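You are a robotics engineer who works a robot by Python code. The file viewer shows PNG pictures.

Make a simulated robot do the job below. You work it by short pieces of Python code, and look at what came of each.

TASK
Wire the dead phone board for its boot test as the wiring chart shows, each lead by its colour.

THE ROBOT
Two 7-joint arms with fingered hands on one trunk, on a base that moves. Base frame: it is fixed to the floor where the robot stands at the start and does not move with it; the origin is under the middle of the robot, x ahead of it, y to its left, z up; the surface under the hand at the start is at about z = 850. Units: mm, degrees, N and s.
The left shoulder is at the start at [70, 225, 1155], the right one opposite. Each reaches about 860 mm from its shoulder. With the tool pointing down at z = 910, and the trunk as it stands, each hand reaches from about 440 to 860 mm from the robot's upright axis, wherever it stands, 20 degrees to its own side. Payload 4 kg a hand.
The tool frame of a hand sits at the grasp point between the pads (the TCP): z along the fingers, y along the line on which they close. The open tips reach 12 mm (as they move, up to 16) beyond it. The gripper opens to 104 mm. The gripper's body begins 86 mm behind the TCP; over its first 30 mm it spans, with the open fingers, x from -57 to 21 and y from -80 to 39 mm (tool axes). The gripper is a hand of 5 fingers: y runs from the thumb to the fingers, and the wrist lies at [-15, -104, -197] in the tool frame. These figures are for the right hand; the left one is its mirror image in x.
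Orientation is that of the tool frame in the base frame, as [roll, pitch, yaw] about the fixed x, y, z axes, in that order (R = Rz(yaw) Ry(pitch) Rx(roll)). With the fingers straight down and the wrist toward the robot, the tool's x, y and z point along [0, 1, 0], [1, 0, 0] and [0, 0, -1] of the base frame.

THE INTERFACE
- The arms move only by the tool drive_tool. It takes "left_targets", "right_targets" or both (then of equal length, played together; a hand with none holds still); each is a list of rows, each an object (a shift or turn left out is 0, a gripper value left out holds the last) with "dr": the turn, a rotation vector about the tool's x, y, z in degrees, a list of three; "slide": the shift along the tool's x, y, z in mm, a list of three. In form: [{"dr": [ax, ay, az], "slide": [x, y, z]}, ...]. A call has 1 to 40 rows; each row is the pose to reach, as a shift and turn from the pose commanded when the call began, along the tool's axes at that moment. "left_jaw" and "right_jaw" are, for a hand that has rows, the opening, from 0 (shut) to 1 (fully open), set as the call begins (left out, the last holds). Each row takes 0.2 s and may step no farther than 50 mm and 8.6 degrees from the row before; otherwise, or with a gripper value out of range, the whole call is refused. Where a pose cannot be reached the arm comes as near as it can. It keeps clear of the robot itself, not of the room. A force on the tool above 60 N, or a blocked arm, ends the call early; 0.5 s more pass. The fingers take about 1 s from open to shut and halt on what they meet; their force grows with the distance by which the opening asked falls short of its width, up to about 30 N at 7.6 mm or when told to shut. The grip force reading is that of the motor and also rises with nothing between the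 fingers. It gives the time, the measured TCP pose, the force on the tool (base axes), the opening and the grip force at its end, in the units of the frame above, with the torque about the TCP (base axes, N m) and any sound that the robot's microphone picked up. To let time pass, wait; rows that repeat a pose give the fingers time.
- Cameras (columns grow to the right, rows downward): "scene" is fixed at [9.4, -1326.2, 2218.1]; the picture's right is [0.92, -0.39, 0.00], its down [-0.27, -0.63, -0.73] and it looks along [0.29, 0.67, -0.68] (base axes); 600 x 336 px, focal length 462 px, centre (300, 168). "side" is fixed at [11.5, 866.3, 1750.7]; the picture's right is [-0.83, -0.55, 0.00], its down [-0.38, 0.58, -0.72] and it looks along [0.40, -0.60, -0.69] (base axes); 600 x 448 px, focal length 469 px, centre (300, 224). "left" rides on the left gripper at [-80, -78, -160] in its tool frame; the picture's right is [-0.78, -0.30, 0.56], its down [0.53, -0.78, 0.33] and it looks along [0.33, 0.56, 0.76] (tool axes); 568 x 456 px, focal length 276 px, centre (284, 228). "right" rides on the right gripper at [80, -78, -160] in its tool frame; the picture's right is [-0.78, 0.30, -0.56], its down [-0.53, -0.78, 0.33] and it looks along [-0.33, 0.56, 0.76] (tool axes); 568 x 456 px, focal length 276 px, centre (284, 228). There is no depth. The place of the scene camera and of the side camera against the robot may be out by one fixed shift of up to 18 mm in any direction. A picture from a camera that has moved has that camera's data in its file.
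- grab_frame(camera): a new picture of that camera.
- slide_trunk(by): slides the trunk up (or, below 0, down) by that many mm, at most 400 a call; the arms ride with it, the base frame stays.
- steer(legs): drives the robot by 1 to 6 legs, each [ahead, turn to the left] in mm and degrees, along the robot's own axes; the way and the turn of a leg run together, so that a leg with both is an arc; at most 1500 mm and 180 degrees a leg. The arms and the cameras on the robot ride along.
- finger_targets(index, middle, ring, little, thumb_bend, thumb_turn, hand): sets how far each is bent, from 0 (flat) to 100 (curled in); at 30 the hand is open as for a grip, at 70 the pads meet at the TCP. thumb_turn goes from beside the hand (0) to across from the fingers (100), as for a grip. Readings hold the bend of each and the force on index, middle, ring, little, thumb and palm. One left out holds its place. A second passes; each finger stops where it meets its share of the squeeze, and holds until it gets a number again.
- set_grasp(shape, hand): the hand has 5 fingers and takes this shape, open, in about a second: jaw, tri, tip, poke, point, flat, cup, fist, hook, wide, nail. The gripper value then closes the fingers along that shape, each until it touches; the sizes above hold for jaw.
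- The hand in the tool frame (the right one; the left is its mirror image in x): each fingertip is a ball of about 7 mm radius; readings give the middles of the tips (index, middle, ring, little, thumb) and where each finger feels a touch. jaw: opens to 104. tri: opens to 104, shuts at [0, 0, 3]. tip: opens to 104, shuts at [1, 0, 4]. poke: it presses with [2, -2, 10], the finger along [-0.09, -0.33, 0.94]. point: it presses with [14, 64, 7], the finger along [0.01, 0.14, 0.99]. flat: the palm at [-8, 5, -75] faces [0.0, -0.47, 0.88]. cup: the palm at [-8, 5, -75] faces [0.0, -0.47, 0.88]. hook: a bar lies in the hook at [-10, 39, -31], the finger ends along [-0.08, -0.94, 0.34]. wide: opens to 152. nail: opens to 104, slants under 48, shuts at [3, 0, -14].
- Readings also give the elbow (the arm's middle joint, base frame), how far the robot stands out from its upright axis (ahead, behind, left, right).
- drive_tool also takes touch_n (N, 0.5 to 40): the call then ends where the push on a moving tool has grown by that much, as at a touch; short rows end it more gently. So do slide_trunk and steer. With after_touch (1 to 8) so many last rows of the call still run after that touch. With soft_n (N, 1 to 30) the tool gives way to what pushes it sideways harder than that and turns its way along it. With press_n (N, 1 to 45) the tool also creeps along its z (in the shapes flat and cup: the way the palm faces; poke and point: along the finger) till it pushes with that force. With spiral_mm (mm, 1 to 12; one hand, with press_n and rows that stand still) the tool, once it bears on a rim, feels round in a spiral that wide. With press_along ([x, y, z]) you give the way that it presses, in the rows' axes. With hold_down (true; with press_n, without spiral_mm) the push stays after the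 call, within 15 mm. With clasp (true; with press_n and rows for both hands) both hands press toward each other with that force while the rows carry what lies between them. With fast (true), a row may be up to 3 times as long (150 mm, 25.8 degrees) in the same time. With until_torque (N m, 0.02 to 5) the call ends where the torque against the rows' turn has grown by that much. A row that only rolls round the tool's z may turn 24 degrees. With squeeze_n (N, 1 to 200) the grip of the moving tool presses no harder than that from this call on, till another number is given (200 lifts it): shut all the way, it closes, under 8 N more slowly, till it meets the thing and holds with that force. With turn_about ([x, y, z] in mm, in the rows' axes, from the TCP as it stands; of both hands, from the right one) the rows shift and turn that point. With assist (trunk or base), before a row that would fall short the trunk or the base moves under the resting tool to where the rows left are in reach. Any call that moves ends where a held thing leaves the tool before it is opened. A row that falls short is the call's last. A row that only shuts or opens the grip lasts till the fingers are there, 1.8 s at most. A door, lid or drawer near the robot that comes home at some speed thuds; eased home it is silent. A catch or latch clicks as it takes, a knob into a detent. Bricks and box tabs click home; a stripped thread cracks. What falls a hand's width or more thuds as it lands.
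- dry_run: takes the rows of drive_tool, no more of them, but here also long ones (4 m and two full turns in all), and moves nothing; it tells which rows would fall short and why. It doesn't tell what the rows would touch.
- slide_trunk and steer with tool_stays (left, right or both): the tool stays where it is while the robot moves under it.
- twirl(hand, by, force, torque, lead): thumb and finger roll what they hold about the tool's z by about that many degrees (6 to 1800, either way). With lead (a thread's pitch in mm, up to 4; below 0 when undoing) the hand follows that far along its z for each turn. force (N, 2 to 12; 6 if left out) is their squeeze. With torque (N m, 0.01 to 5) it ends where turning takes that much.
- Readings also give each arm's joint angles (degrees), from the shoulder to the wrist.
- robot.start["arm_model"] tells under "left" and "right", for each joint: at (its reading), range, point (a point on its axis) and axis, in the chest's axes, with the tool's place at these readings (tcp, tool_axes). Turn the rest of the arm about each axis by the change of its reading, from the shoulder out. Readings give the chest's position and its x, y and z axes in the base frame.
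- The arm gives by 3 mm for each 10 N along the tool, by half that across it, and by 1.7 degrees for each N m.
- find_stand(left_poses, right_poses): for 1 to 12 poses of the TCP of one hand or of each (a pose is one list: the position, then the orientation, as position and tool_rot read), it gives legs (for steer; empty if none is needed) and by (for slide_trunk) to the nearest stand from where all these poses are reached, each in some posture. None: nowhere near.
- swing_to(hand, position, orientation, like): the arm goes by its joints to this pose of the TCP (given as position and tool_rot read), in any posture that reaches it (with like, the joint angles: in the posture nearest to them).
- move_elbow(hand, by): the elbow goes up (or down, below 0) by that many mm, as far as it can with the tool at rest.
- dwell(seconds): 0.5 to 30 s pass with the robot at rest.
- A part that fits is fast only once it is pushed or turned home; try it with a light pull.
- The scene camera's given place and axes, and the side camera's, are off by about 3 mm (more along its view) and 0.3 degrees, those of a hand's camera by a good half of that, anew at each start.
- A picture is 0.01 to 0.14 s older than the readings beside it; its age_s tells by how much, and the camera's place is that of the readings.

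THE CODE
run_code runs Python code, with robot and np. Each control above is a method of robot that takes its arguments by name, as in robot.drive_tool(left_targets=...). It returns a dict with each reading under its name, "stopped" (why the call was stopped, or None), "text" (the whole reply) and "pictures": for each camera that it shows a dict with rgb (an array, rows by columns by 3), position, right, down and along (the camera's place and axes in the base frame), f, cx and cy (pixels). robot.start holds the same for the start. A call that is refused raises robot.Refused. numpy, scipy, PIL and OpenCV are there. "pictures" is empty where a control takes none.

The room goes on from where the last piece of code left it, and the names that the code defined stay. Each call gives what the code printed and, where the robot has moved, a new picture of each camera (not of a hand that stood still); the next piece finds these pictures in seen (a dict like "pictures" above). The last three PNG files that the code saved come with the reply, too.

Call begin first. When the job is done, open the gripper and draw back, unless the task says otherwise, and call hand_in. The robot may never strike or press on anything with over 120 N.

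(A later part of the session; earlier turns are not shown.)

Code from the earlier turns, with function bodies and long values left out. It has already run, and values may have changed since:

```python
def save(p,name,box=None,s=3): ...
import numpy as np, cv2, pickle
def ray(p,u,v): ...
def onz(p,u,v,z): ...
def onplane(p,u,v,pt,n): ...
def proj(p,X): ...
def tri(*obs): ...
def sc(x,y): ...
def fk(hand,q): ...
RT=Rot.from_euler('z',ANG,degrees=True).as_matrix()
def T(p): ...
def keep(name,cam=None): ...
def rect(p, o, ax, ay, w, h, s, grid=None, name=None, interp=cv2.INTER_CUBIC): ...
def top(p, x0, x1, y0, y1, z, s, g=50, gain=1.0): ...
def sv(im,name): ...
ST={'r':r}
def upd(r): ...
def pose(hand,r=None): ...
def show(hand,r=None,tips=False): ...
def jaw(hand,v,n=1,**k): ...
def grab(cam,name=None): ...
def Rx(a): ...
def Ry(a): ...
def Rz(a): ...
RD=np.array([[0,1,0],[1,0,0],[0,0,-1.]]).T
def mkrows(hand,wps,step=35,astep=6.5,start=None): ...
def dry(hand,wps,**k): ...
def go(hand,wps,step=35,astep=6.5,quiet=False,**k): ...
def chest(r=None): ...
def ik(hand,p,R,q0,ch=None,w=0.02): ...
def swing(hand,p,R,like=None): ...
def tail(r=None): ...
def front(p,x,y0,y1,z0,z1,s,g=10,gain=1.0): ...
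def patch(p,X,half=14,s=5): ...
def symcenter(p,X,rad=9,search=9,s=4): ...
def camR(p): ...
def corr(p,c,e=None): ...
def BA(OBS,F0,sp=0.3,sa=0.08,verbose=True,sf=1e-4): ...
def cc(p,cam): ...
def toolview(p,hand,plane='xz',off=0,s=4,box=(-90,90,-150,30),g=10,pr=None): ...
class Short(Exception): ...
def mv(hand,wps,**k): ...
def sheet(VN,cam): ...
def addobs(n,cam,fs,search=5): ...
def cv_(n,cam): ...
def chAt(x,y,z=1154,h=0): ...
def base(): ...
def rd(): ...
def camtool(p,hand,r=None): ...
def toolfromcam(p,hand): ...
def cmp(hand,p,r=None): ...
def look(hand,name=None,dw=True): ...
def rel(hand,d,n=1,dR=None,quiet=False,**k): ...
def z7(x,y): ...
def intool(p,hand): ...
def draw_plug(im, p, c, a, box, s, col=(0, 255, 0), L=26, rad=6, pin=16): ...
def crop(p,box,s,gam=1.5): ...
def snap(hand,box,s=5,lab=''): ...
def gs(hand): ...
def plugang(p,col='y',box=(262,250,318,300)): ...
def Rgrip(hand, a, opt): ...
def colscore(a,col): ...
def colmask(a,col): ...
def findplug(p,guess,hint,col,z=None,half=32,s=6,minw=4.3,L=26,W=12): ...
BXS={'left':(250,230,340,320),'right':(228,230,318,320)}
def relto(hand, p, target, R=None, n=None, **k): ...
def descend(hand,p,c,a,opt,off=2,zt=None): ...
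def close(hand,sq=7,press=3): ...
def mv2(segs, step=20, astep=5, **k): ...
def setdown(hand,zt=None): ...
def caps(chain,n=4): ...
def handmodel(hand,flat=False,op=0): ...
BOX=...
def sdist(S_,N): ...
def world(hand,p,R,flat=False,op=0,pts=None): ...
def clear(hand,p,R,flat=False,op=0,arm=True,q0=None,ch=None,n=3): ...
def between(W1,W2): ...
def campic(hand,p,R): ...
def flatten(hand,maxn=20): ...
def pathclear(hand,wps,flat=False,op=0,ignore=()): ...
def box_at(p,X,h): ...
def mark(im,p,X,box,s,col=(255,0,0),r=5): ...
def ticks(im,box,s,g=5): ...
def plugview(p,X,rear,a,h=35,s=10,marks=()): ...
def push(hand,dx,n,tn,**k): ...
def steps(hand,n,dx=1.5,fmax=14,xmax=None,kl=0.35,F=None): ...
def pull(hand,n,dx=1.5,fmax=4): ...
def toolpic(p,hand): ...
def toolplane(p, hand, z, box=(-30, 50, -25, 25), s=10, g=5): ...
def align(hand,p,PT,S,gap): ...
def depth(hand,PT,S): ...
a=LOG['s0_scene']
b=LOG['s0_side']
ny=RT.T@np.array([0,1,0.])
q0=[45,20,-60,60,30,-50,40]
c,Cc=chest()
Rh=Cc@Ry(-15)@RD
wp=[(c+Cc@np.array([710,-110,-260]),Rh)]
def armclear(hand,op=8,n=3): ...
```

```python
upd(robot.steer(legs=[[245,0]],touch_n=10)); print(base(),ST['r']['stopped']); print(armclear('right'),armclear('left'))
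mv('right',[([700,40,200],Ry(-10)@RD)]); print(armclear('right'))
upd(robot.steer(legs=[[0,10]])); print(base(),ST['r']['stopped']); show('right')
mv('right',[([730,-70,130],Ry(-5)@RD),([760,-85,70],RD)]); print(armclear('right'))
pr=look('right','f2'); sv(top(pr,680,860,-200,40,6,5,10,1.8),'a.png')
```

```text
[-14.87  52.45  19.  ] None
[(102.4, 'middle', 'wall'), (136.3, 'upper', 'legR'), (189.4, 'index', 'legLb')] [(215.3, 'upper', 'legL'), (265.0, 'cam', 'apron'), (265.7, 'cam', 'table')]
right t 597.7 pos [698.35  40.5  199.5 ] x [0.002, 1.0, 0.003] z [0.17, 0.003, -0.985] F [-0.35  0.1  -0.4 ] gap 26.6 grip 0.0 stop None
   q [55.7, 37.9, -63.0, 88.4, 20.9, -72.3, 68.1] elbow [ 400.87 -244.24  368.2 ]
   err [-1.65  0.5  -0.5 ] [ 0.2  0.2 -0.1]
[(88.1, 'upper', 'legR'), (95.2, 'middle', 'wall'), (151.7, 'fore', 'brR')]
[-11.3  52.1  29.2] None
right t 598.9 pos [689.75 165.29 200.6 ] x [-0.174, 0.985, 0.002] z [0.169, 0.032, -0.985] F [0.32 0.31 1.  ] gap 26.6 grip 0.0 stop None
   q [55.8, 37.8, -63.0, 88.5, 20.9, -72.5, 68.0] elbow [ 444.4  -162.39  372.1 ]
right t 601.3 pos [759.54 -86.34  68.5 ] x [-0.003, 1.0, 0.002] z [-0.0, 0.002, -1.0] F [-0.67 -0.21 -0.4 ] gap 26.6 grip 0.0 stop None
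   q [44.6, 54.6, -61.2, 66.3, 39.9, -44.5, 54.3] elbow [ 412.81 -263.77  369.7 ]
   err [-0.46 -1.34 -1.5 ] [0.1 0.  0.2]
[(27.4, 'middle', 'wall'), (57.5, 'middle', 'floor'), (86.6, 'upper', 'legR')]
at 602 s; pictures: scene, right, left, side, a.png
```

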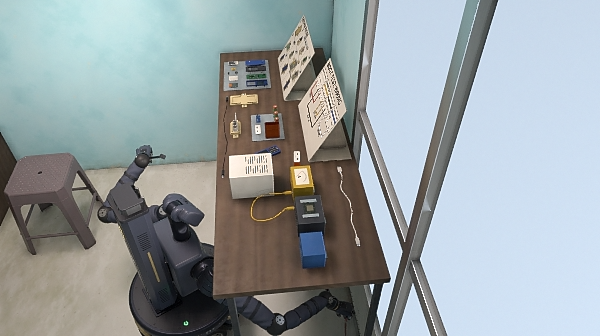

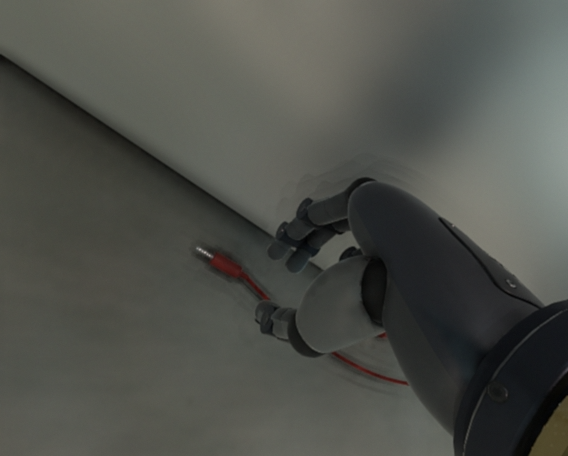

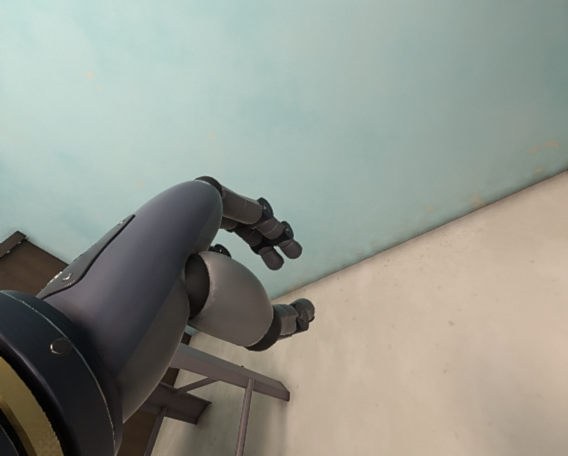

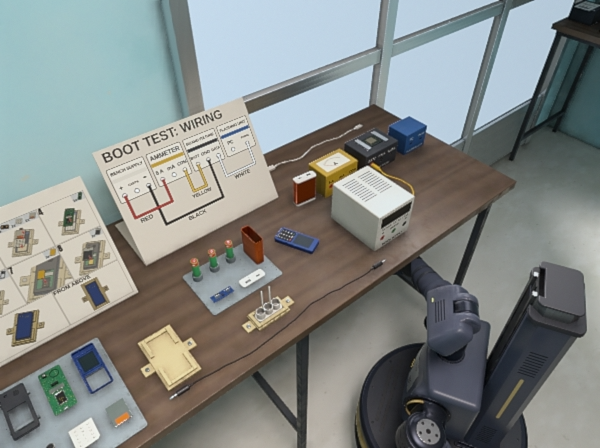

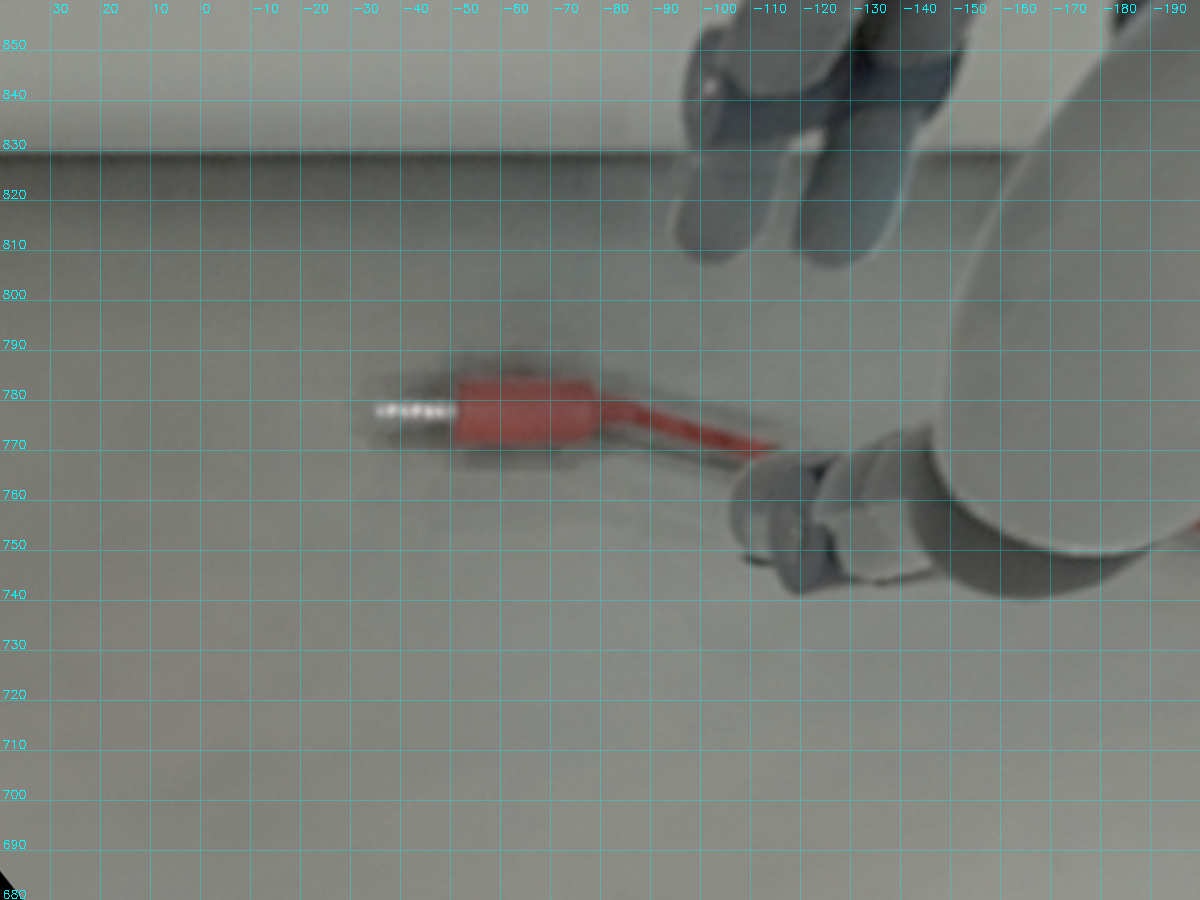

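```python
jaw('right',0.2); show('right',tips=True)
pr=look('right','f3'); cR,aR,v2=findplug(pr,[778,-64],[0,1],'r',z=6)
relto('right',pr,[765,-65.5,34],RD)
pr=look('right','f4'); P0=pr['tool'][0]
r=rel('right',[cR[0]-2-P0[0],cR[1]-1-P0[1],0],5,touch_n=2); 
if not r['stopped']:
    rel('right',[0,0,-16],4,touch_n=2,quiet=True); r=rel('right',[0,0,-13],9,touch_n=2.0); gs('right')
IM=[v2[:360,:360]]; p=grab('right'); IM.append(crop(p,BXS['right'],4,2.0)); sv(np.hstack(IM),'a.png')
```

```text
right t 602.7 pos [759.52 -85.61  69.9 ] x [-0.003, 1.0, -0.0] z [0.002, 0.0, -1.0] F [ 0.01  0.63 -0.2 ] gap 20.3 grip 0.1 stop None
   q [44.6, 54.4, -61.2, 66.3, 39.5, -44.6, 54.6] elbow [ 415.8  -261.59  372.5 ]
   tips [[8.8, 17.1, 4.4], [-8.7, 16.9, 3.9], [-25.0, -7.3, -55.4], [-36.1, -8.1, -62.1], [0.4, -17.3, 2.9]] bend [62.0, 63.0, 95.0, 96.0, 62.0, 100.0] ff [0.1, 0.0, 0.0, 0.0, 0.0, 0.0]
plug [777.71 -65.18] dir 90.3 len 26.8 w 12.7
right t 606.0 pos [777.07 -64.96  35.6 ] x [0.002, 1.0, 0.002] z [-0.002, 0.002, -1.0] F [-0.57  0.14 -0.3 ] gap 20.3 grip 0.1 stop None
   q [46.2, 45.7, -61.3, 53.2, 39.0, -40.5, 51.0] elbow [ 424.53 -218.33  349.4 ]
right t 608.9 pos [776.23 -65.64  12.  ] x [0.002, 1.0, 0.0] z [-0.0, 0.0, -1.0] F [-0.85  0.36  0.3 ] gap 20.4 grip 0.0 stop stopped in row 6 (right hand): the force on the tool changed by as much as was asked; the commanded pose now lies on the row's line, as far along as the tool got
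   q [45.4, 43.0, -61.3, 48.1, 38.8, -37.2, 49.9] elbow [ 419.98 -207.08  342.2 ]
t 608.9 gap 20.4 grip 0.0 ff [0.0, 0.0, 0.0, 0.0, 0.3, 0.1] tips [8.6, 18.0, 4.1] [-8.7, 16.9, 3.9] [0.0, -18.2, 2.7] touch [None, None, None, None, [3.6, -22.1, 12.2]] stopped in row 6 (right hand): the force on the tool changed by as much as was asked; the commanded pose now lies on the row's line, as far along as the tool got
at 609 s; pictures: scene, right, side, a.png
```

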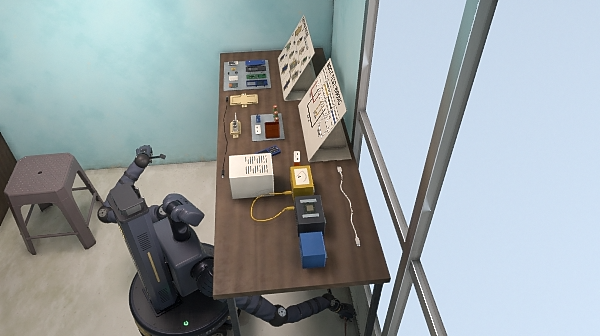

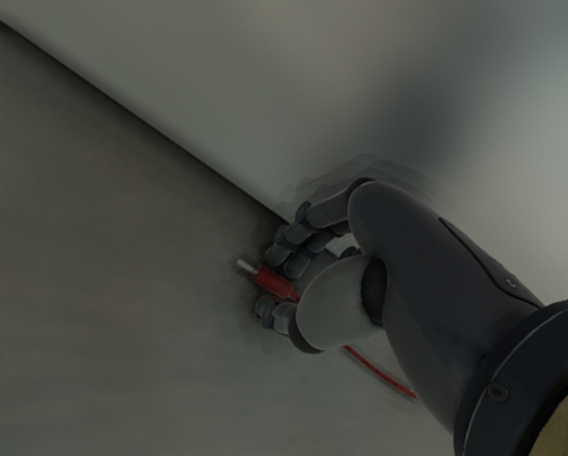

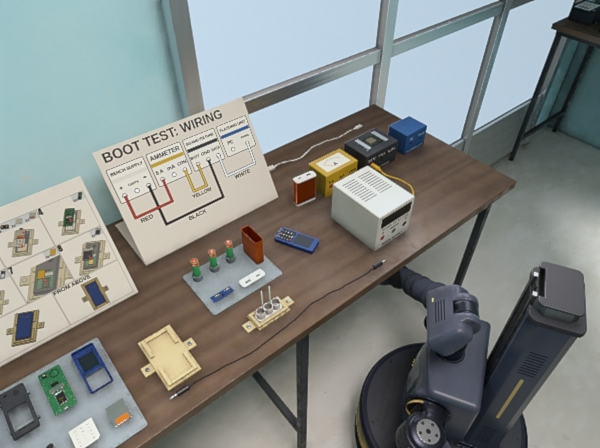

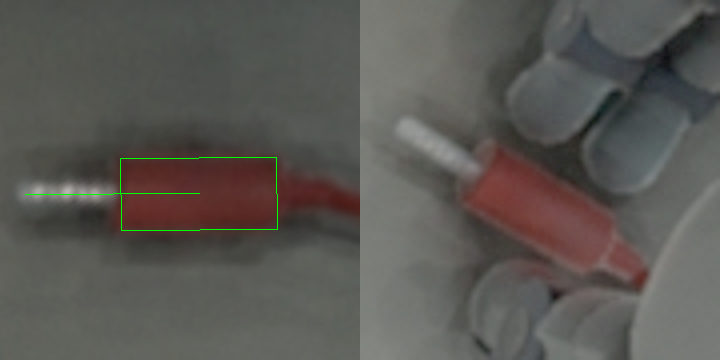

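```python
close('right'); rel('right',[-4,0,14],3,quiet=True); gs('right')
IM=[crop(grab('right'),BXS['right'],4,2.0)]
mv('right',[([740,0,70],RD),([670,110,130],Rz(10)@RD)],step=12,touch_n=3); gs('right')
IM.append(crop(grab('right'),BXS['right'],4,2.0)); sv(np.hstack(IM),'a.png')
```

```text
t 611.9 gap 6.3 grip 6.9 ff [3.3, 3.4, 0.1, 0.0, 9.0, 0.1] tips [9.2, 9.6, 3.3] [-9.1, 10.5, 4.5] [0.9, -11.9, 3.7] touch [[9.5, 5.3, 4.9], [-9.9, 4.7, 5.6], None, None, [1.3, -7.6, 6.5]] None
t 612.8 gap 6.3 grip 6.9 ff [3.3, 3.5, 0.1, 0.1, 6.6, 0.0] tips [9.2, 9.6, 3.3] [-9.1, 10.5, 4.5] [-0.4, -10.9, 2.7] touch [[9.0, 4.7, 4.6], [-9.6, 4.2, 5.2], None, None, [0.2, -6.2, 4.7]] None
right t 622.4 pos [671.98 111.05 130.3 ] x [-0.172, 0.985, -0.0] z [-0.002, -0.0, -1.0] F [-0.27 -0.82  0.4 ] gap 5.9 grip 6.7 stop None
   q [49.3, 42.5, -61.2, 86.7, 28.8, -68.3, 63.5] elbow [ 432.31 -194.54  353.5 ]
   err [1.98 1.05 0.3 ] [-0.02  0.1  -0.1 ]
t 622.4 gap 5.9 grip 6.7 ff [2.7, 4.3, 0.1, 0.0, 6.2, 0.0] tips [9.2, 9.6, 3.3] [-9.1, 9.4, 3.8] [-0.1, -12.2, 3.2] touch [[9.3, 5.0, 5.1], [-8.9, 4.8, 4.9], None, None, [-0.2, -6.7, 5.3]] None
at 623 s; pictures: scene, right, side, a.png
```

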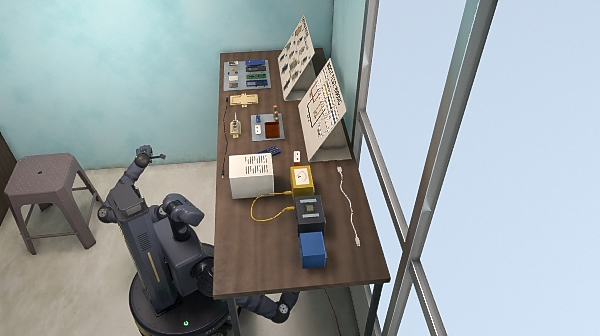

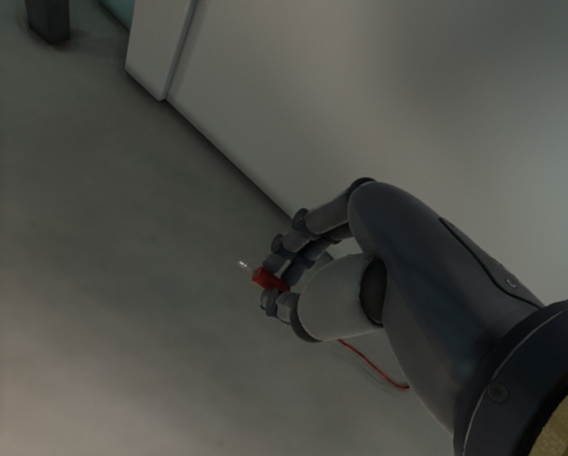

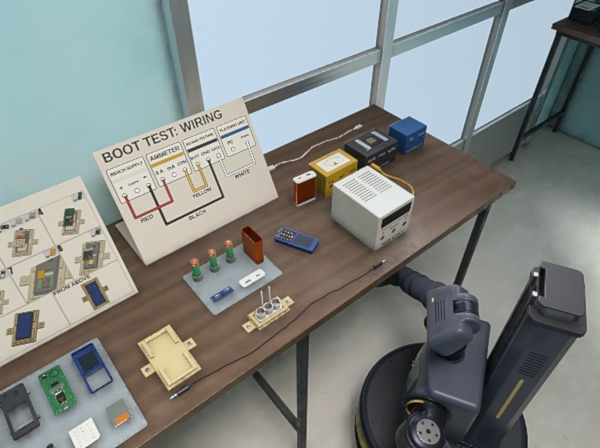

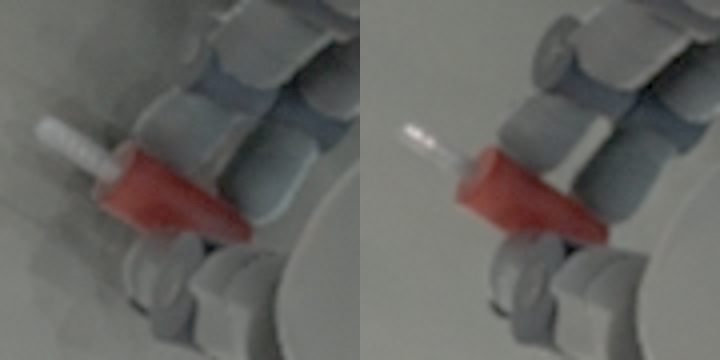

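```python
mv('right',[([660,200,300],Rz(20)@Ry(-18)@RD),([640,260,490],Rz(29)@Ry(-35)@RD)],step=18); gs('right')
upd(robot.steer(legs=[[0,-10]])); print(base()); show('right')
P_,R_=pose('right')
mv('right',[([705,190,495],Rz(19)@Ry(-35)@RD)],step=15); gs('right'); print(armclear('right'))
c,Cc=chest(); pts=fk('right',ST['r']['right_joint angles'])[2]@Cc.T+c; P_,R_=pose('right'); W,N=world('right',P_,R_,False,0,pts)
for s_ in range(0,460,50):
    W2=W.copy(); W2[:,:3]-=s_*Cc[:,0]; print(s_,sdist(W2,N)[:2])
```

```text
right t 627.6 pos [638.09 259.18 491.3 ] x [-0.482, 0.876, 0.002] z [0.504, 0.279, -0.817] F [-0.31 -1.04  0.5 ] gap 5.2 grip 6.7 stop None
   q [76.6, 34.5, -57.7, 105.8, 22.0, -78.7, 57.3] elbow [ 480.36 -127.21  455.4 ]
   err [-1.91 -0.82  1.3 ] [ 0.18 -0.13 -0.2 ]
t 627.6 gap 5.2 grip 6.7 ff [2.9, 3.3, 0.0, 0.0, 5.8, 0.0] tips [9.2, 9.6, 3.3] [-8.1, 9.1, 3.8] [-0.4, -11.9, 3.8] touch [[9.5, 5.0, 3.7], [-7.5, 4.8, 5.8], None, None, [-0.1, -7.4, 6.1]] None
[-14.31  55.35  18.9 ]
right t 629.3 pos [664.35 142.61 490.1 ] x [-0.321, 0.947, 0.002] z [0.544, 0.186, -0.818] F [-0.19 -0.06  0.3 ] gap 5.2 grip 6.7 stop None
   q [76.5, 34.5, -57.6, 105.8, 21.9, -78.8, 57.3] elbow [ 443.09 -210.67  454.7 ]
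right t 631.4 pos [704.49 190.94 494.1 ] x [-0.324, 0.946, 0.0] z [0.544, 0.186, -0.818] F [ 0.21 -0.35 -0.8 ] gap 5.0 grip 6.8 stop None
   q [79.2, 25.4, -58.9, 90.9, 19.8, -73.5, 54.6] elbow [ 447.17 -158.18  463.3 ]
   err [-0.51  0.94 -0.9 ] [ 0.03 -0.09 -0.1 ]
t 631.4 gap 5.0 grip 6.8 ff [2.7, 2.7, 0.1, 0.0, 5.3, 0.0] tips [9.2, 9.6, 3.3] [-8.7, 9.0, 4.0] [-0.1, -10.7, 2.6] touch [[9.6, 5.1, 5.7], [-7.7, 4.6, 5.3], None, None, [0.0, -5.7, 5.9]] None
[(107.2, 'middle', 'wall'), (142.8, 'upper', 'legR'), (180.5, 'wrist', 'table')]
0 [(113.4, 'middle', 'wall'), (142.8, 'upper', 'legR')]
50 [(124.5, 'upper', 'legR'), (160.7, 'middle', 'wall')]
100 [(105.9, 'upper', 'legR'), (180.5, 'wrist', 'table')]
150 [(87.4, 'upper', 'legR'), (168.8, 'wrist', 'apron')]
200 [(69.6, 'fore', 'legR'), (150.1, 'wrist', 'apron')]
250 [(55.3, 'fore', 'legR'), (141.8, 'wrist', 'apron')]
300 [(59.1, 'fore', 'legR'), (141.5, 'wrist', 'apron')]
350 [(82.3, 'fore', 'legR'), (146.7, 'wrist', 'apron')]
400 [(117.2, 'fore', 'legR'), (162.7, 'wrist', 'apron')]
450 [(158.2, 'fore', 'legR'), (182.2, 'wrist', 'apron')]
at 632 s; pictures: scene, right, left, side
```

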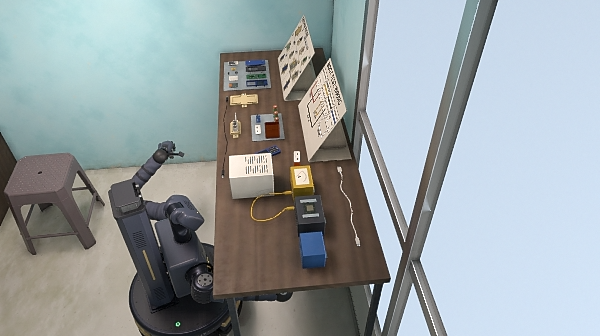

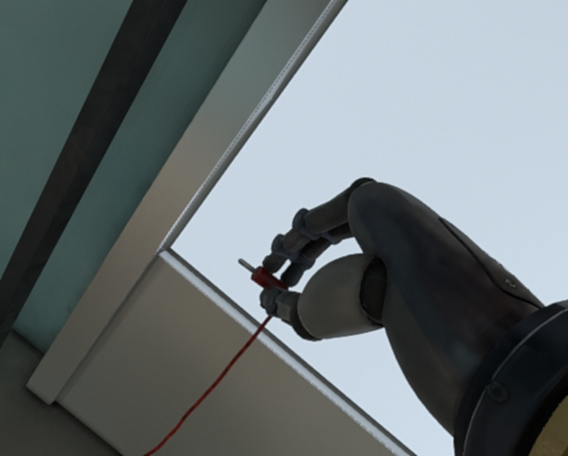

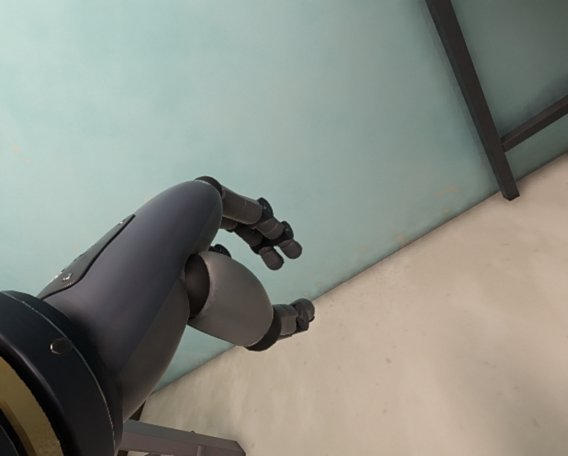

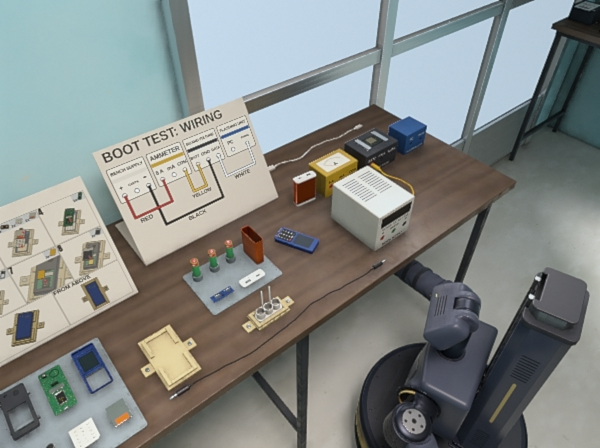

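```python
upd(robot.steer(legs=[[-445,0]],touch_n=10)); print(base(),ST['r']['stopped']); gs('right'); show('right')
mv('right',[([110,0,510],Rz(19)@Ry(-35)@RD)],step=18); gs('right'); print(armclear('right',0),armclear('left'))
```

```text
[-75.15  33.47  18.8 ] stopped in leg 1: the held thing left the tool; the commanded pose is now the measured one
t 638.9 gap 0.2 grip 7.2 ff [0.0, 0.0, 0.0, 0.0, 0.0, 0.0] tips [8.9, 3.8, 3.8] [-8.3, 3.1, 3.8] [-0.5, -4.4, 3.5] touch None stopped in leg 1: the held thing left the tool; the commanded pose is now the measured one
right t 638.9 pos [648.46 172.44 493.7 ] x [-0.321, 0.947, 0.002] z [0.546, 0.186, -0.817] F [ 0.51  0.05 -0.4 ] gap 0.2 grip 7.2 stop stopped in leg 1: the held thing left the tool; the commanded pose is now the measured one
   q [79.2, 25.4, -58.8, 91.0, 19.8, -73.4, 54.6] elbow [ 392.43 -179.84  462.1 ]
Traceback (most recent call last):
  File "code90", line 3, in <module>
    mv('right',[([110,0,510],Rz(19)@Ry(-35)@RD)],step=18); gs('right'); print(armclear('right',0),armclear('left'))
    ~~^^^^^^^^^^^^^^^^^^^^^^^^^^^^^^^^^^^^^^^^^^^^^^^^^^^
  File "code17", line 7, in mv
    raise Short(d['text'].split('\n')[0])
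Short: right hand would fall short: row 16, 17, 18, 19, 20, 21, 22, 23, 24, 25, 26, 27, 28, 29, 30, 31, 32 (row 16: joint 4, 6 at its end (1 is at the shoulder); short by 10.0 mm and 0.0 degrees; no clear posture reaches the last pose from here; it does with the base -300.0 mm ahead and 0.0 to the left; with assist the robot looks for a place from which the rows are in reach)
at 639 s; pictures: scene, right, left, side
```

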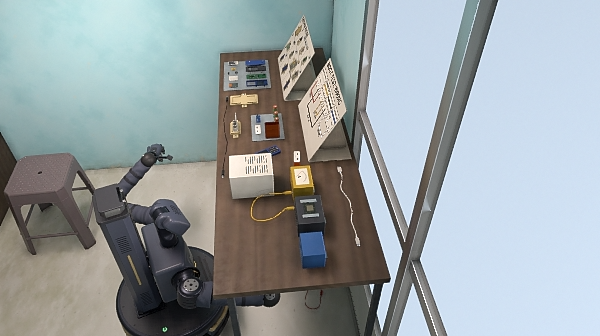

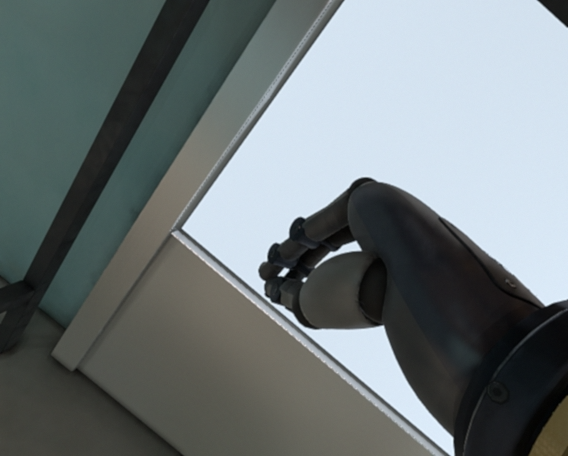

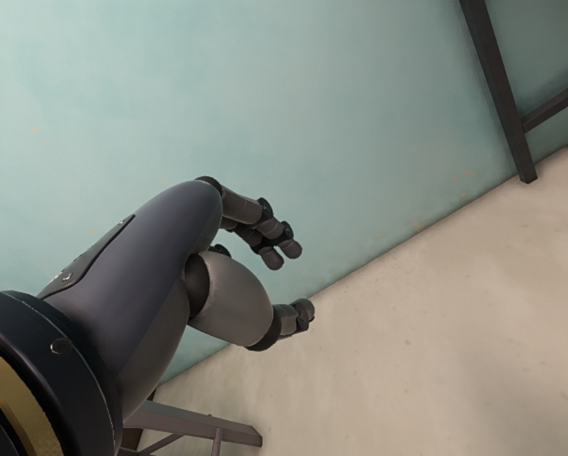

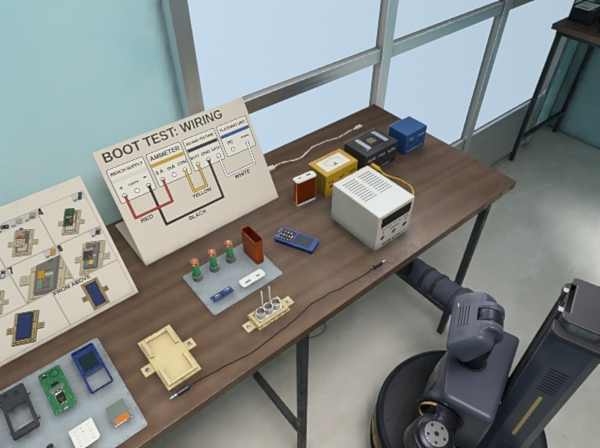

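```python
tail()
mv('right',[([620,40,260],Rz(10)@Ry(-5)@RD)]); print(armclear('right'))
pr=look('right','f5'); sv(top(pr,450,850,-200,350,4,2.2,50,1.8),'a.png')
```

```text
heard: thud
stopped in leg 1: the held thing left the tool; the commanded pose is now the measured one
right t 641.0 pos [618.63  38.19 261.9 ] x [-0.174, 0.985, 0.005] z [0.085, 0.02, -0.996] F [-0.41 -0.02 -0.2 ] gap 0.2 grip 7.5 stop None
   q [61.1, 39.5, -59.1, 93.6, 34.4, -77.0, 55.2] elbow [ 350.5  -265.48  391.5 ]
   err [-1.37 -1.81  1.9 ] [0.3  0.05 0.  ]
[(49.5, 'upper', 'legR'), (162.3, 'fore', 'brR'), (170.4, 'middle', 'wall')]
at 642 s; pictures: scene, right, side, a.png
```

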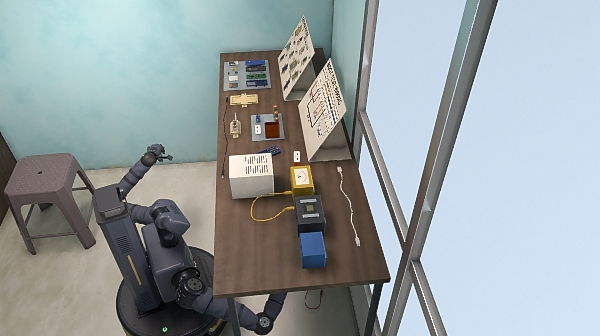

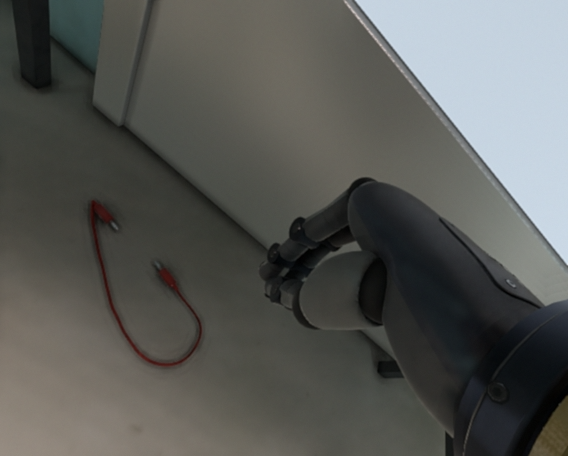

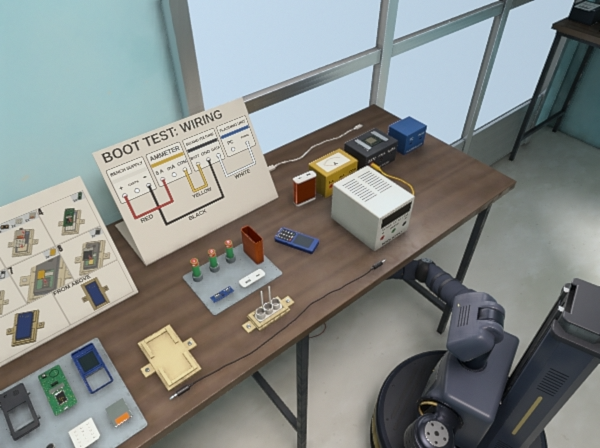

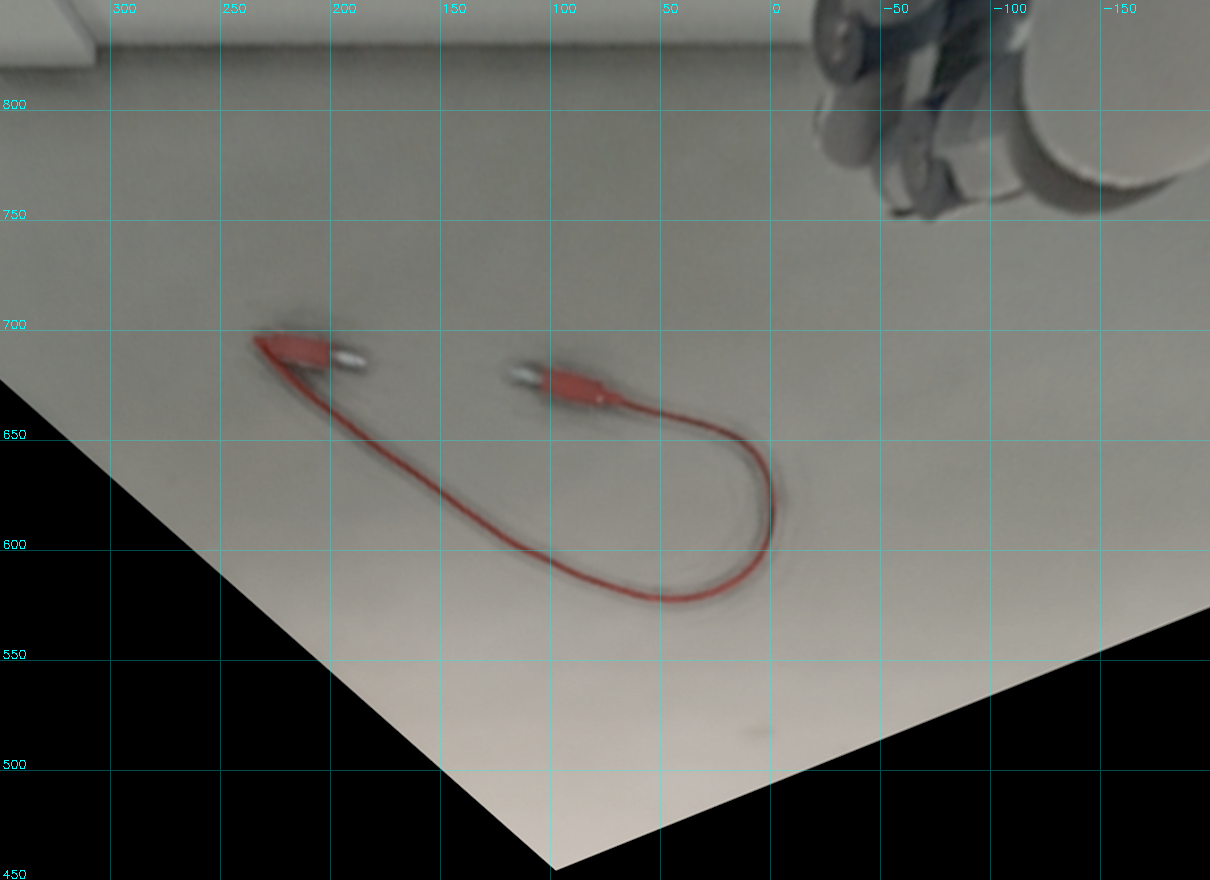

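```python
jaw('right',0.25)
mv('right',[([668,70,60],Rz(-13)@RD)]); print(armclear('right'))
pr=look('right','f6'); cR,aR,v2=findplug(pr,[675,90],[0,1],'r',z=6)
descend('right',pr,cR,aR,'A',0.5,zt=1)
r=jaw('right',0.25,n=12,press_n=10); show('right'); gs('right')
r=jaw('right',0,n=10,squeeze_n=12,press_n=10); show('right'); gs('right')
rel('right',[0,0,12],3,quiet=True); gs('right'); jaw('right',0,squeeze_n=9)
for i in range(3): rd(); gs('right')
sv(np.hstack([v2[:360,:360],crop(grab('right'),BXS['right'],4,2.0)]),'a.png')
```

```text
right t 644.6 pos [668.28  68.11  59.2 ] x [0.223, 0.975, -0.005] z [-0.005, -0.004, -1.0] F [-0.77 -0.55  0.3 ] gap 24.9 grip 0.0 stop None
   q [55.2, 14.1, -62.7, 45.9, 18.6, -62.6, 71.3] elbow [ 344.75 -127.97  329.4 ]
   err [ 0.28 -1.89 -0.8 ] [-0.25  0.26  0.1 ]
[(48.1, 'index', 'floor'), (122.0, 'middle', 'wall'), (148.6, 'upper', 'legR')]
plug [671.96  88.68] dir 74.8 len 26.5 w 12.1
target [671.83  88.2 ] at [673.4   88.98  12.9 ]
t 648.4 gap 24.9 grip 0.1 ff [0.0, 0.0, 0.0, 0.1, 0.5, 0.0] tips [9.3, 19.7, 3.9] [-9.0, 20.0, 4.1] [-0.7, -21.0, 4.0] touch [None, None, None, None, [4.2, -24.6, 12.6]] stopped in row 7 (right hand): the force on the tool changed by as much as was asked; the commanded pose now lies on the row's line, as far along as the tool got
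right t 651.4 pos [675.54  91.53  11.6 ] x [0.257, 0.966, 0.009] z [-0.001, 0.009, -1.0] F [-2.26 -0.49  8.  ] gap 25.5 grip 0.0 stop None
   q [59.5, -3.2, -61.5, 9.6, 17.1, -44.2, 70.0] elbow [328.63 -28.46 351.1 ]
t 651.4 gap 25.5 grip 0.0 ff [3.0, 0.1, 0.0, 0.0, 5.2, 0.0] tips [7.8, 18.3, 4.2] [-8.1, 20.1, 3.8] [-1.0, -21.9, 3.2] touch [[8.6, 18.7, 11.6], None, None, None, [1.5, -24.7, 11.7]] None
right t 653.9 pos [674.34  93.04  12.8 ] x [0.257, 0.966, 0.01] z [-0.002, 0.011, -1.0] F [-4.51  2.05 10.5 ] gap 1.2 grip 11.7 stop None
   q [59.6, -3.4, -61.4, 9.4, 17.2, -44.1, 69.9] elbow [330.75 -26.86 350.  ]
t 653.9 gap 1.2 grip 11.7 ff [4.8, 6.0, 0.0, 0.0, 19.5, 0.0] tips [8.0, 2.1, 3.9] [-10.8, 3.1, 4.2] [-2.6, -18.3, 3.9] touch [[8.7, -3.6, 5.5], [-10.8, -2.0, 5.6], None, None, [-1.1, -16.8, 8.3]] None
t 654.8 gap 0.9 grip 12.1 ff [5.7, 6.7, 0.0, 0.0, 11.9, 0.1] tips [8.2, 2.9, 3.7] [-9.4, 4.5, 4.3] [-2.4, -17.4, 4.0] touch [[8.3, -1.5, 4.9], [-9.6, -1.3, 4.2], None, None, [-1.2, -11.7, 4.9]] None
t 656.1 gap 0.1 grip 9.1 ff [4.0, 6.0, 0.1, 0.0, 9.2, 0.0] tips [9.5, 3.2, 3.2] [-8.7, 4.7, 4.4] [-2.6, -17.0, 4.2] touch [[8.0, -2.2, 5.3], [-9.6, -0.3, 6.4], None, None, [-2.1, -12.2, 6.0]] None
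t 656.6 gap 0.1 grip 9.1 ff [4.0, 5.9, 0.1, 0.0, 9.1, 0.0] tips [9.5, 3.2, 3.2] [-8.7, 4.7, 4.4] [-2.6, -17.0, 4.2] touch [[8.0, -1.5, 4.7], [-8.7, 0.9, 5.4], None, None, [-2.3, -12.0, 6.2]] None
t 657.1 gap 0.1 grip 8.5 ff [4.1, 5.8, 0.0, 0.0, 9.3, 0.1] tips [9.5, 3.2, 3.2] [-8.7, 4.7, 4.4] [-2.6, -17.0, 4.2] touch [[7.8, -2.5, 5.2], [-8.7, 1.0, 5.1], None, None, [-1.9, -11.7, 5.9]] None
at 657 s; pictures: scene, right, side, a.png
```

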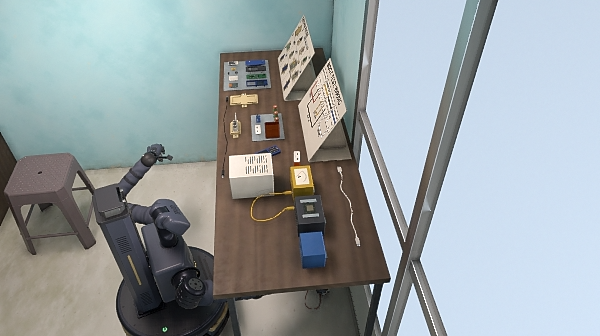

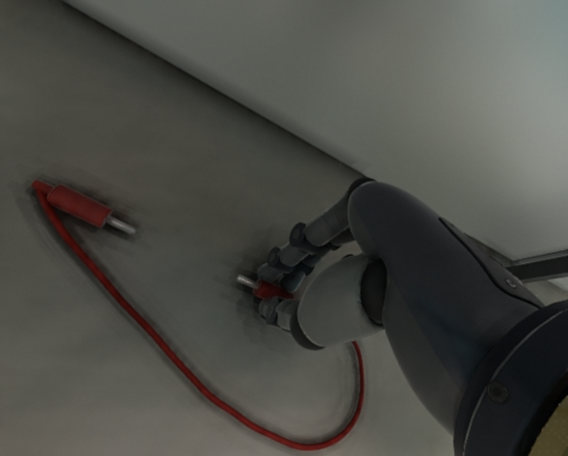

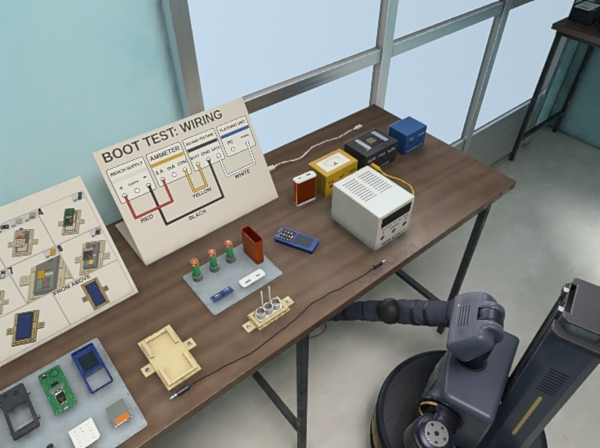

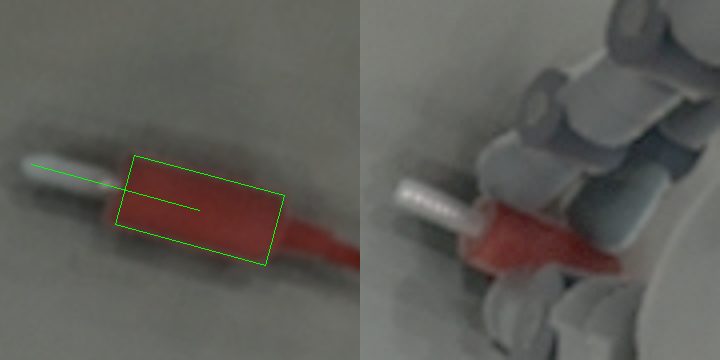

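```python
jaw('right',0,squeeze_n=7)
mv('right',[([640,90,40],Rz(0)@RD)],step=15); gs('right'); print(armclear('right',0))
c,Cc=chest(); pts=fk('right',ST['r']['right_joint angles'])[2]@Cc.T+c; P_,R_=pose('right'); W,N=world('right',P_,R_,False,0,pts)
cl=[]
for s_ in range(0,440,40):
    W2=W.copy(); W2[:,:3]-=s_*Cc[:,0]; cl.append([x for x in sdist(W2,N) if x[2]!='floor'][0])
print(min(cl)); assert min(cl)[0]>35
r=upd(robot.steer(legs=[[-430,0]])); print(base(),r['stopped']); gs('right'); show('right')
```

```text
right t 658.9 pos [638.14  89.2   40.5 ] x [-0.003, 1.0, -0.007] z [0.002, -0.007, -1.0] F [-0.57 -0.18 -0.4 ] gap 0.0 grip 7.0 stop None
   q [51.1, 16.9, -64.0, 53.8, 18.9, -57.6, 64.3] elbow [ 332.07 -150.14  316.  ]
   err [-1.86 -0.8   0.5 ] [-0.4 -0.1  0.2]
t 658.9 gap 0.0 grip 7.0 ff [3.6, 5.0, 0.0, 0.0, 8.1, 0.0] tips [9.5, 3.2, 3.2] [-8.3, 3.7, 3.6] [-2.6, -16.8, 4.3] touch [[7.8, -1.1, 5.3], [-7.2, 0.6, 5.0], None, None, [-0.6, -11.9, 5.8]] None
[(29.5, 'index', 'floor'), (138.0, 'upper', 'legR'), (156.9, 'middle', 'wall')]
(100.1, 'fore', 'legR')
[-487.5  -105.44   18.6 ] None
t 661.6 gap 0.4 grip 6.9 ff [3.2, 4.9, 0.0, 0.0, 7.7, 0.0] tips [9.5, 3.2, 3.2] [-8.3, 3.7, 3.6] [-0.7, -16.6, 4.0] touch [[8.8, -1.1, 4.7], [-7.1, -1.1, 6.1], None, None, [-1.5, -12.2, 6.5]] None
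right t 661.6 pos [227.94 -53.22  40.2 ] x [-0.002, 1.0, -0.007] z [0.002, -0.007, -1.0] F [ 0.34 -0.42 -0.1 ] gap 0.4 grip 6.9 stop None
   q [51.1, 16.9, -64.0, 53.6, 18.9, -57.4, 64.4] elbow [ -80.09 -290.67  314.6 ]
at 662 s; pictures: scene, right, left, side
```

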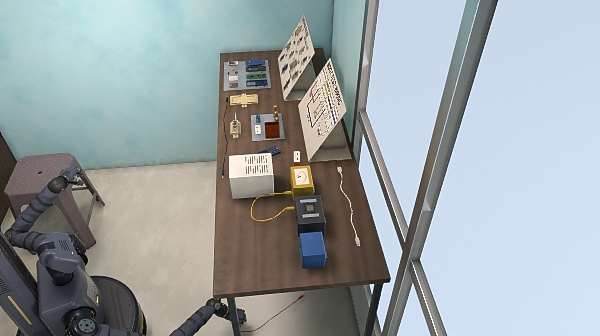

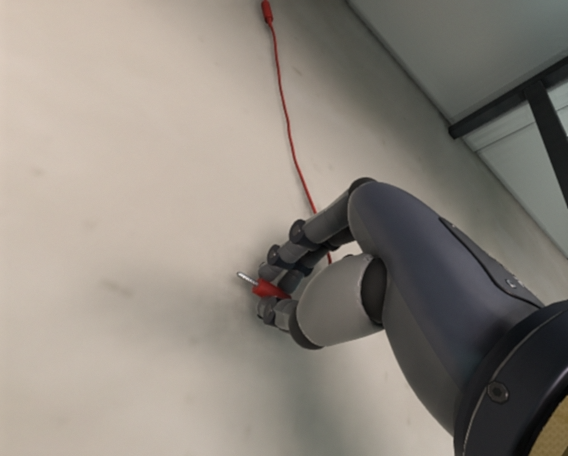

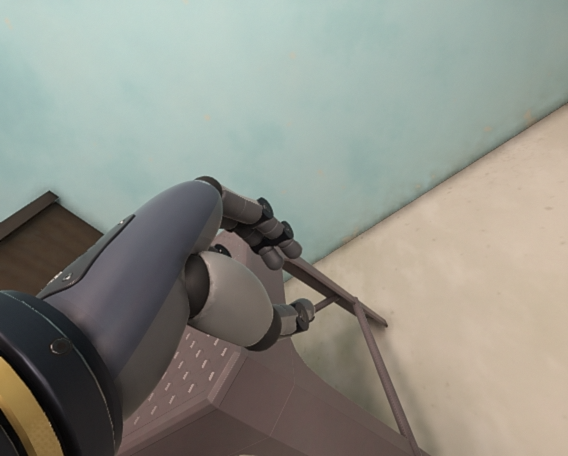

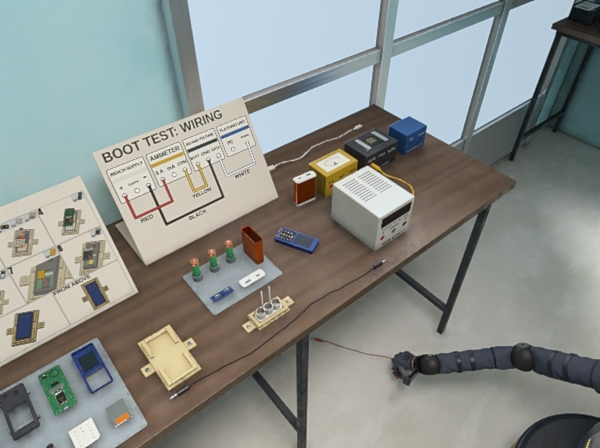

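```python
import inspect
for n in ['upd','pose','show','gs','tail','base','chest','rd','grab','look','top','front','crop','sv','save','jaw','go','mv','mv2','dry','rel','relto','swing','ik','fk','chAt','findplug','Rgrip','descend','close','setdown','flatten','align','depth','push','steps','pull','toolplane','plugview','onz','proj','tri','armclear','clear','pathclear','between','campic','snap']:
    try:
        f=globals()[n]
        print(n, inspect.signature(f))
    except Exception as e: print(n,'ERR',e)
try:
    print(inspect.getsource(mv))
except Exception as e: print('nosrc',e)
print(ST.keys())
```

```text
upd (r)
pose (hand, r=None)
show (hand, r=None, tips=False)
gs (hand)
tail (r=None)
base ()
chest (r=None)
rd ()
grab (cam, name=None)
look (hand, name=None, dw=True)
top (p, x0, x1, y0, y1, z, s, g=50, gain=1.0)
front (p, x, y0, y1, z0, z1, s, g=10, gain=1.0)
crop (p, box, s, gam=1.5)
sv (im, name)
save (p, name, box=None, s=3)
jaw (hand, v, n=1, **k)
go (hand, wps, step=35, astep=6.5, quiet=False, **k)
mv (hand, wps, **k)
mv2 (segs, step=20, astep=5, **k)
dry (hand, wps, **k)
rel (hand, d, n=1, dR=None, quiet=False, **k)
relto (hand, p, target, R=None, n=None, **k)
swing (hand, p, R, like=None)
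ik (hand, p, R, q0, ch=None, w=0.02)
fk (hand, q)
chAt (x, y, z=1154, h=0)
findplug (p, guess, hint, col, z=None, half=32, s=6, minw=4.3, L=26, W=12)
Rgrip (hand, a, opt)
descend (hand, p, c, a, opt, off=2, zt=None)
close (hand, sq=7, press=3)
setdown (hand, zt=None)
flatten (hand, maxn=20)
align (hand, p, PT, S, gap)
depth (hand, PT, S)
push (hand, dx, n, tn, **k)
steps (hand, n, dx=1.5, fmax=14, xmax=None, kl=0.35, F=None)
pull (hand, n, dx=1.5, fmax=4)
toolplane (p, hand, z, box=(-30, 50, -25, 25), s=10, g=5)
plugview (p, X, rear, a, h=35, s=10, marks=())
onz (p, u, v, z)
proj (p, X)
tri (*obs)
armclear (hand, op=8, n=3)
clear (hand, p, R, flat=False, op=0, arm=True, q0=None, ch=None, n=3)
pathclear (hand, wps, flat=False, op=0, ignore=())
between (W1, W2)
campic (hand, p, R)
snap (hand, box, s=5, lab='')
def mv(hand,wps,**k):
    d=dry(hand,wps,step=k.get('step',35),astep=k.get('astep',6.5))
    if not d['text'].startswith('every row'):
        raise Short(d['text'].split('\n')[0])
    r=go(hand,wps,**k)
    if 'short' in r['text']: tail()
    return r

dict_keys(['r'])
at 662 s; pictures: none, as the robot has not moved
```

```python
r=rd()
print(ST['r']['text'])
for c in ['right','side','scene']:
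    p=grab(c)
    save(p,'v_'+c)
```

```text
t: 662.3
left_position: [-358.1, 725.7, 510.8]
left_tool_rot: [154.8, 0.1, 161.0]
left_wrist_force: [-0.1, -0.3, -0.7]
left_mean force: [0.2, -0.21, 0.0]
left_moment: [0.0, 0.02, 0.04]
left_finger_gap: 25.8
left_grip_force: 0.1
left_shape: tri
left_bend: [59.0, 59.0, 95.0, 96.0, 60.0, 100.0]
left_finger forces: [0.0, 0.0, 0.0, 0.1, 0.0, 0.1]
left_fingertips: [[-9.2, 21.1, 3.6], [9.2, 21.3, 4.5], [25.2, -6.9, -56.0], [35.9, -7.8, -61.7], [0.1, -22.7, 3.2]]
left_joint angles: [101.7, 140.4, -62.0, 126.7, 56.0, -82.5, 45.6]
left_elbow: [-675.5, 485.4, 470.8]
right_position: [202.2, -118.2, 40.5]
right_tool_rot: [179.9, 0.4, 72.8]
right_wrist_force: [-0.3, -0.4, 0.4]
right_mean force: [0.21, -0.43, -0.11]
right_moment: [-0.01, 0.01, 0.0]
right_finger_gap: 1.1
right_grip_force: 7.2
right_shape: tri
right_bend: [70.0, 71.0, 100.0, 100.0, 64.0, 100.0]
right_finger forces: [3.5, 4.8, 0.0, 0.0, 8.1, 0.0]
right_fingertips: [[9.5, 3.2, 3.2], [-8.6, 3.1, 4.4], [-24.3, -5.0, -66.0], [-37.4, -5.0, -70.1], [-1.1, -18.1, 4.1]]
right_touch: [[8.5, -0.5, 5.3], [-9.0, -2.5, 4.9], -, -, [-2.0, -13.0, 5.8]]
right_joint angles: [51.1, 16.8, -64.0, 53.6, 18.9, -57.4, 64.3]
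right_elbow: [-161.0, -252.8, 315.5]
trunk travel left (down, up): [-5.0, 935.0]
robot x, y, heading: [-496.5, 44.3, 1.3]
stands out: [733.0, 270.0, 725.0, 383.0]
chest position: [-494.3, 42.2, 510.2]
chest axes: [[0.9996, 0.0266, -0.0001], [-0.0266, 0.9996, -0.0001], [0.0001, 0.0001, 1.0]]
Traceback (most recent call last):
  File "code96", line 5, in <module>
    save(p,'v_'+c)
    ~~~~^^^^^^^^^^
  File "code1", line 10, in save
    im=im.resize((int(im.width*s),int(im.height*s)),Image.LANCZOS); im.save(name)
                                                                    ~~~~~~~^^^^^^
ValueError: unknown file extension:
at 662 s; pictures: scene, side
```

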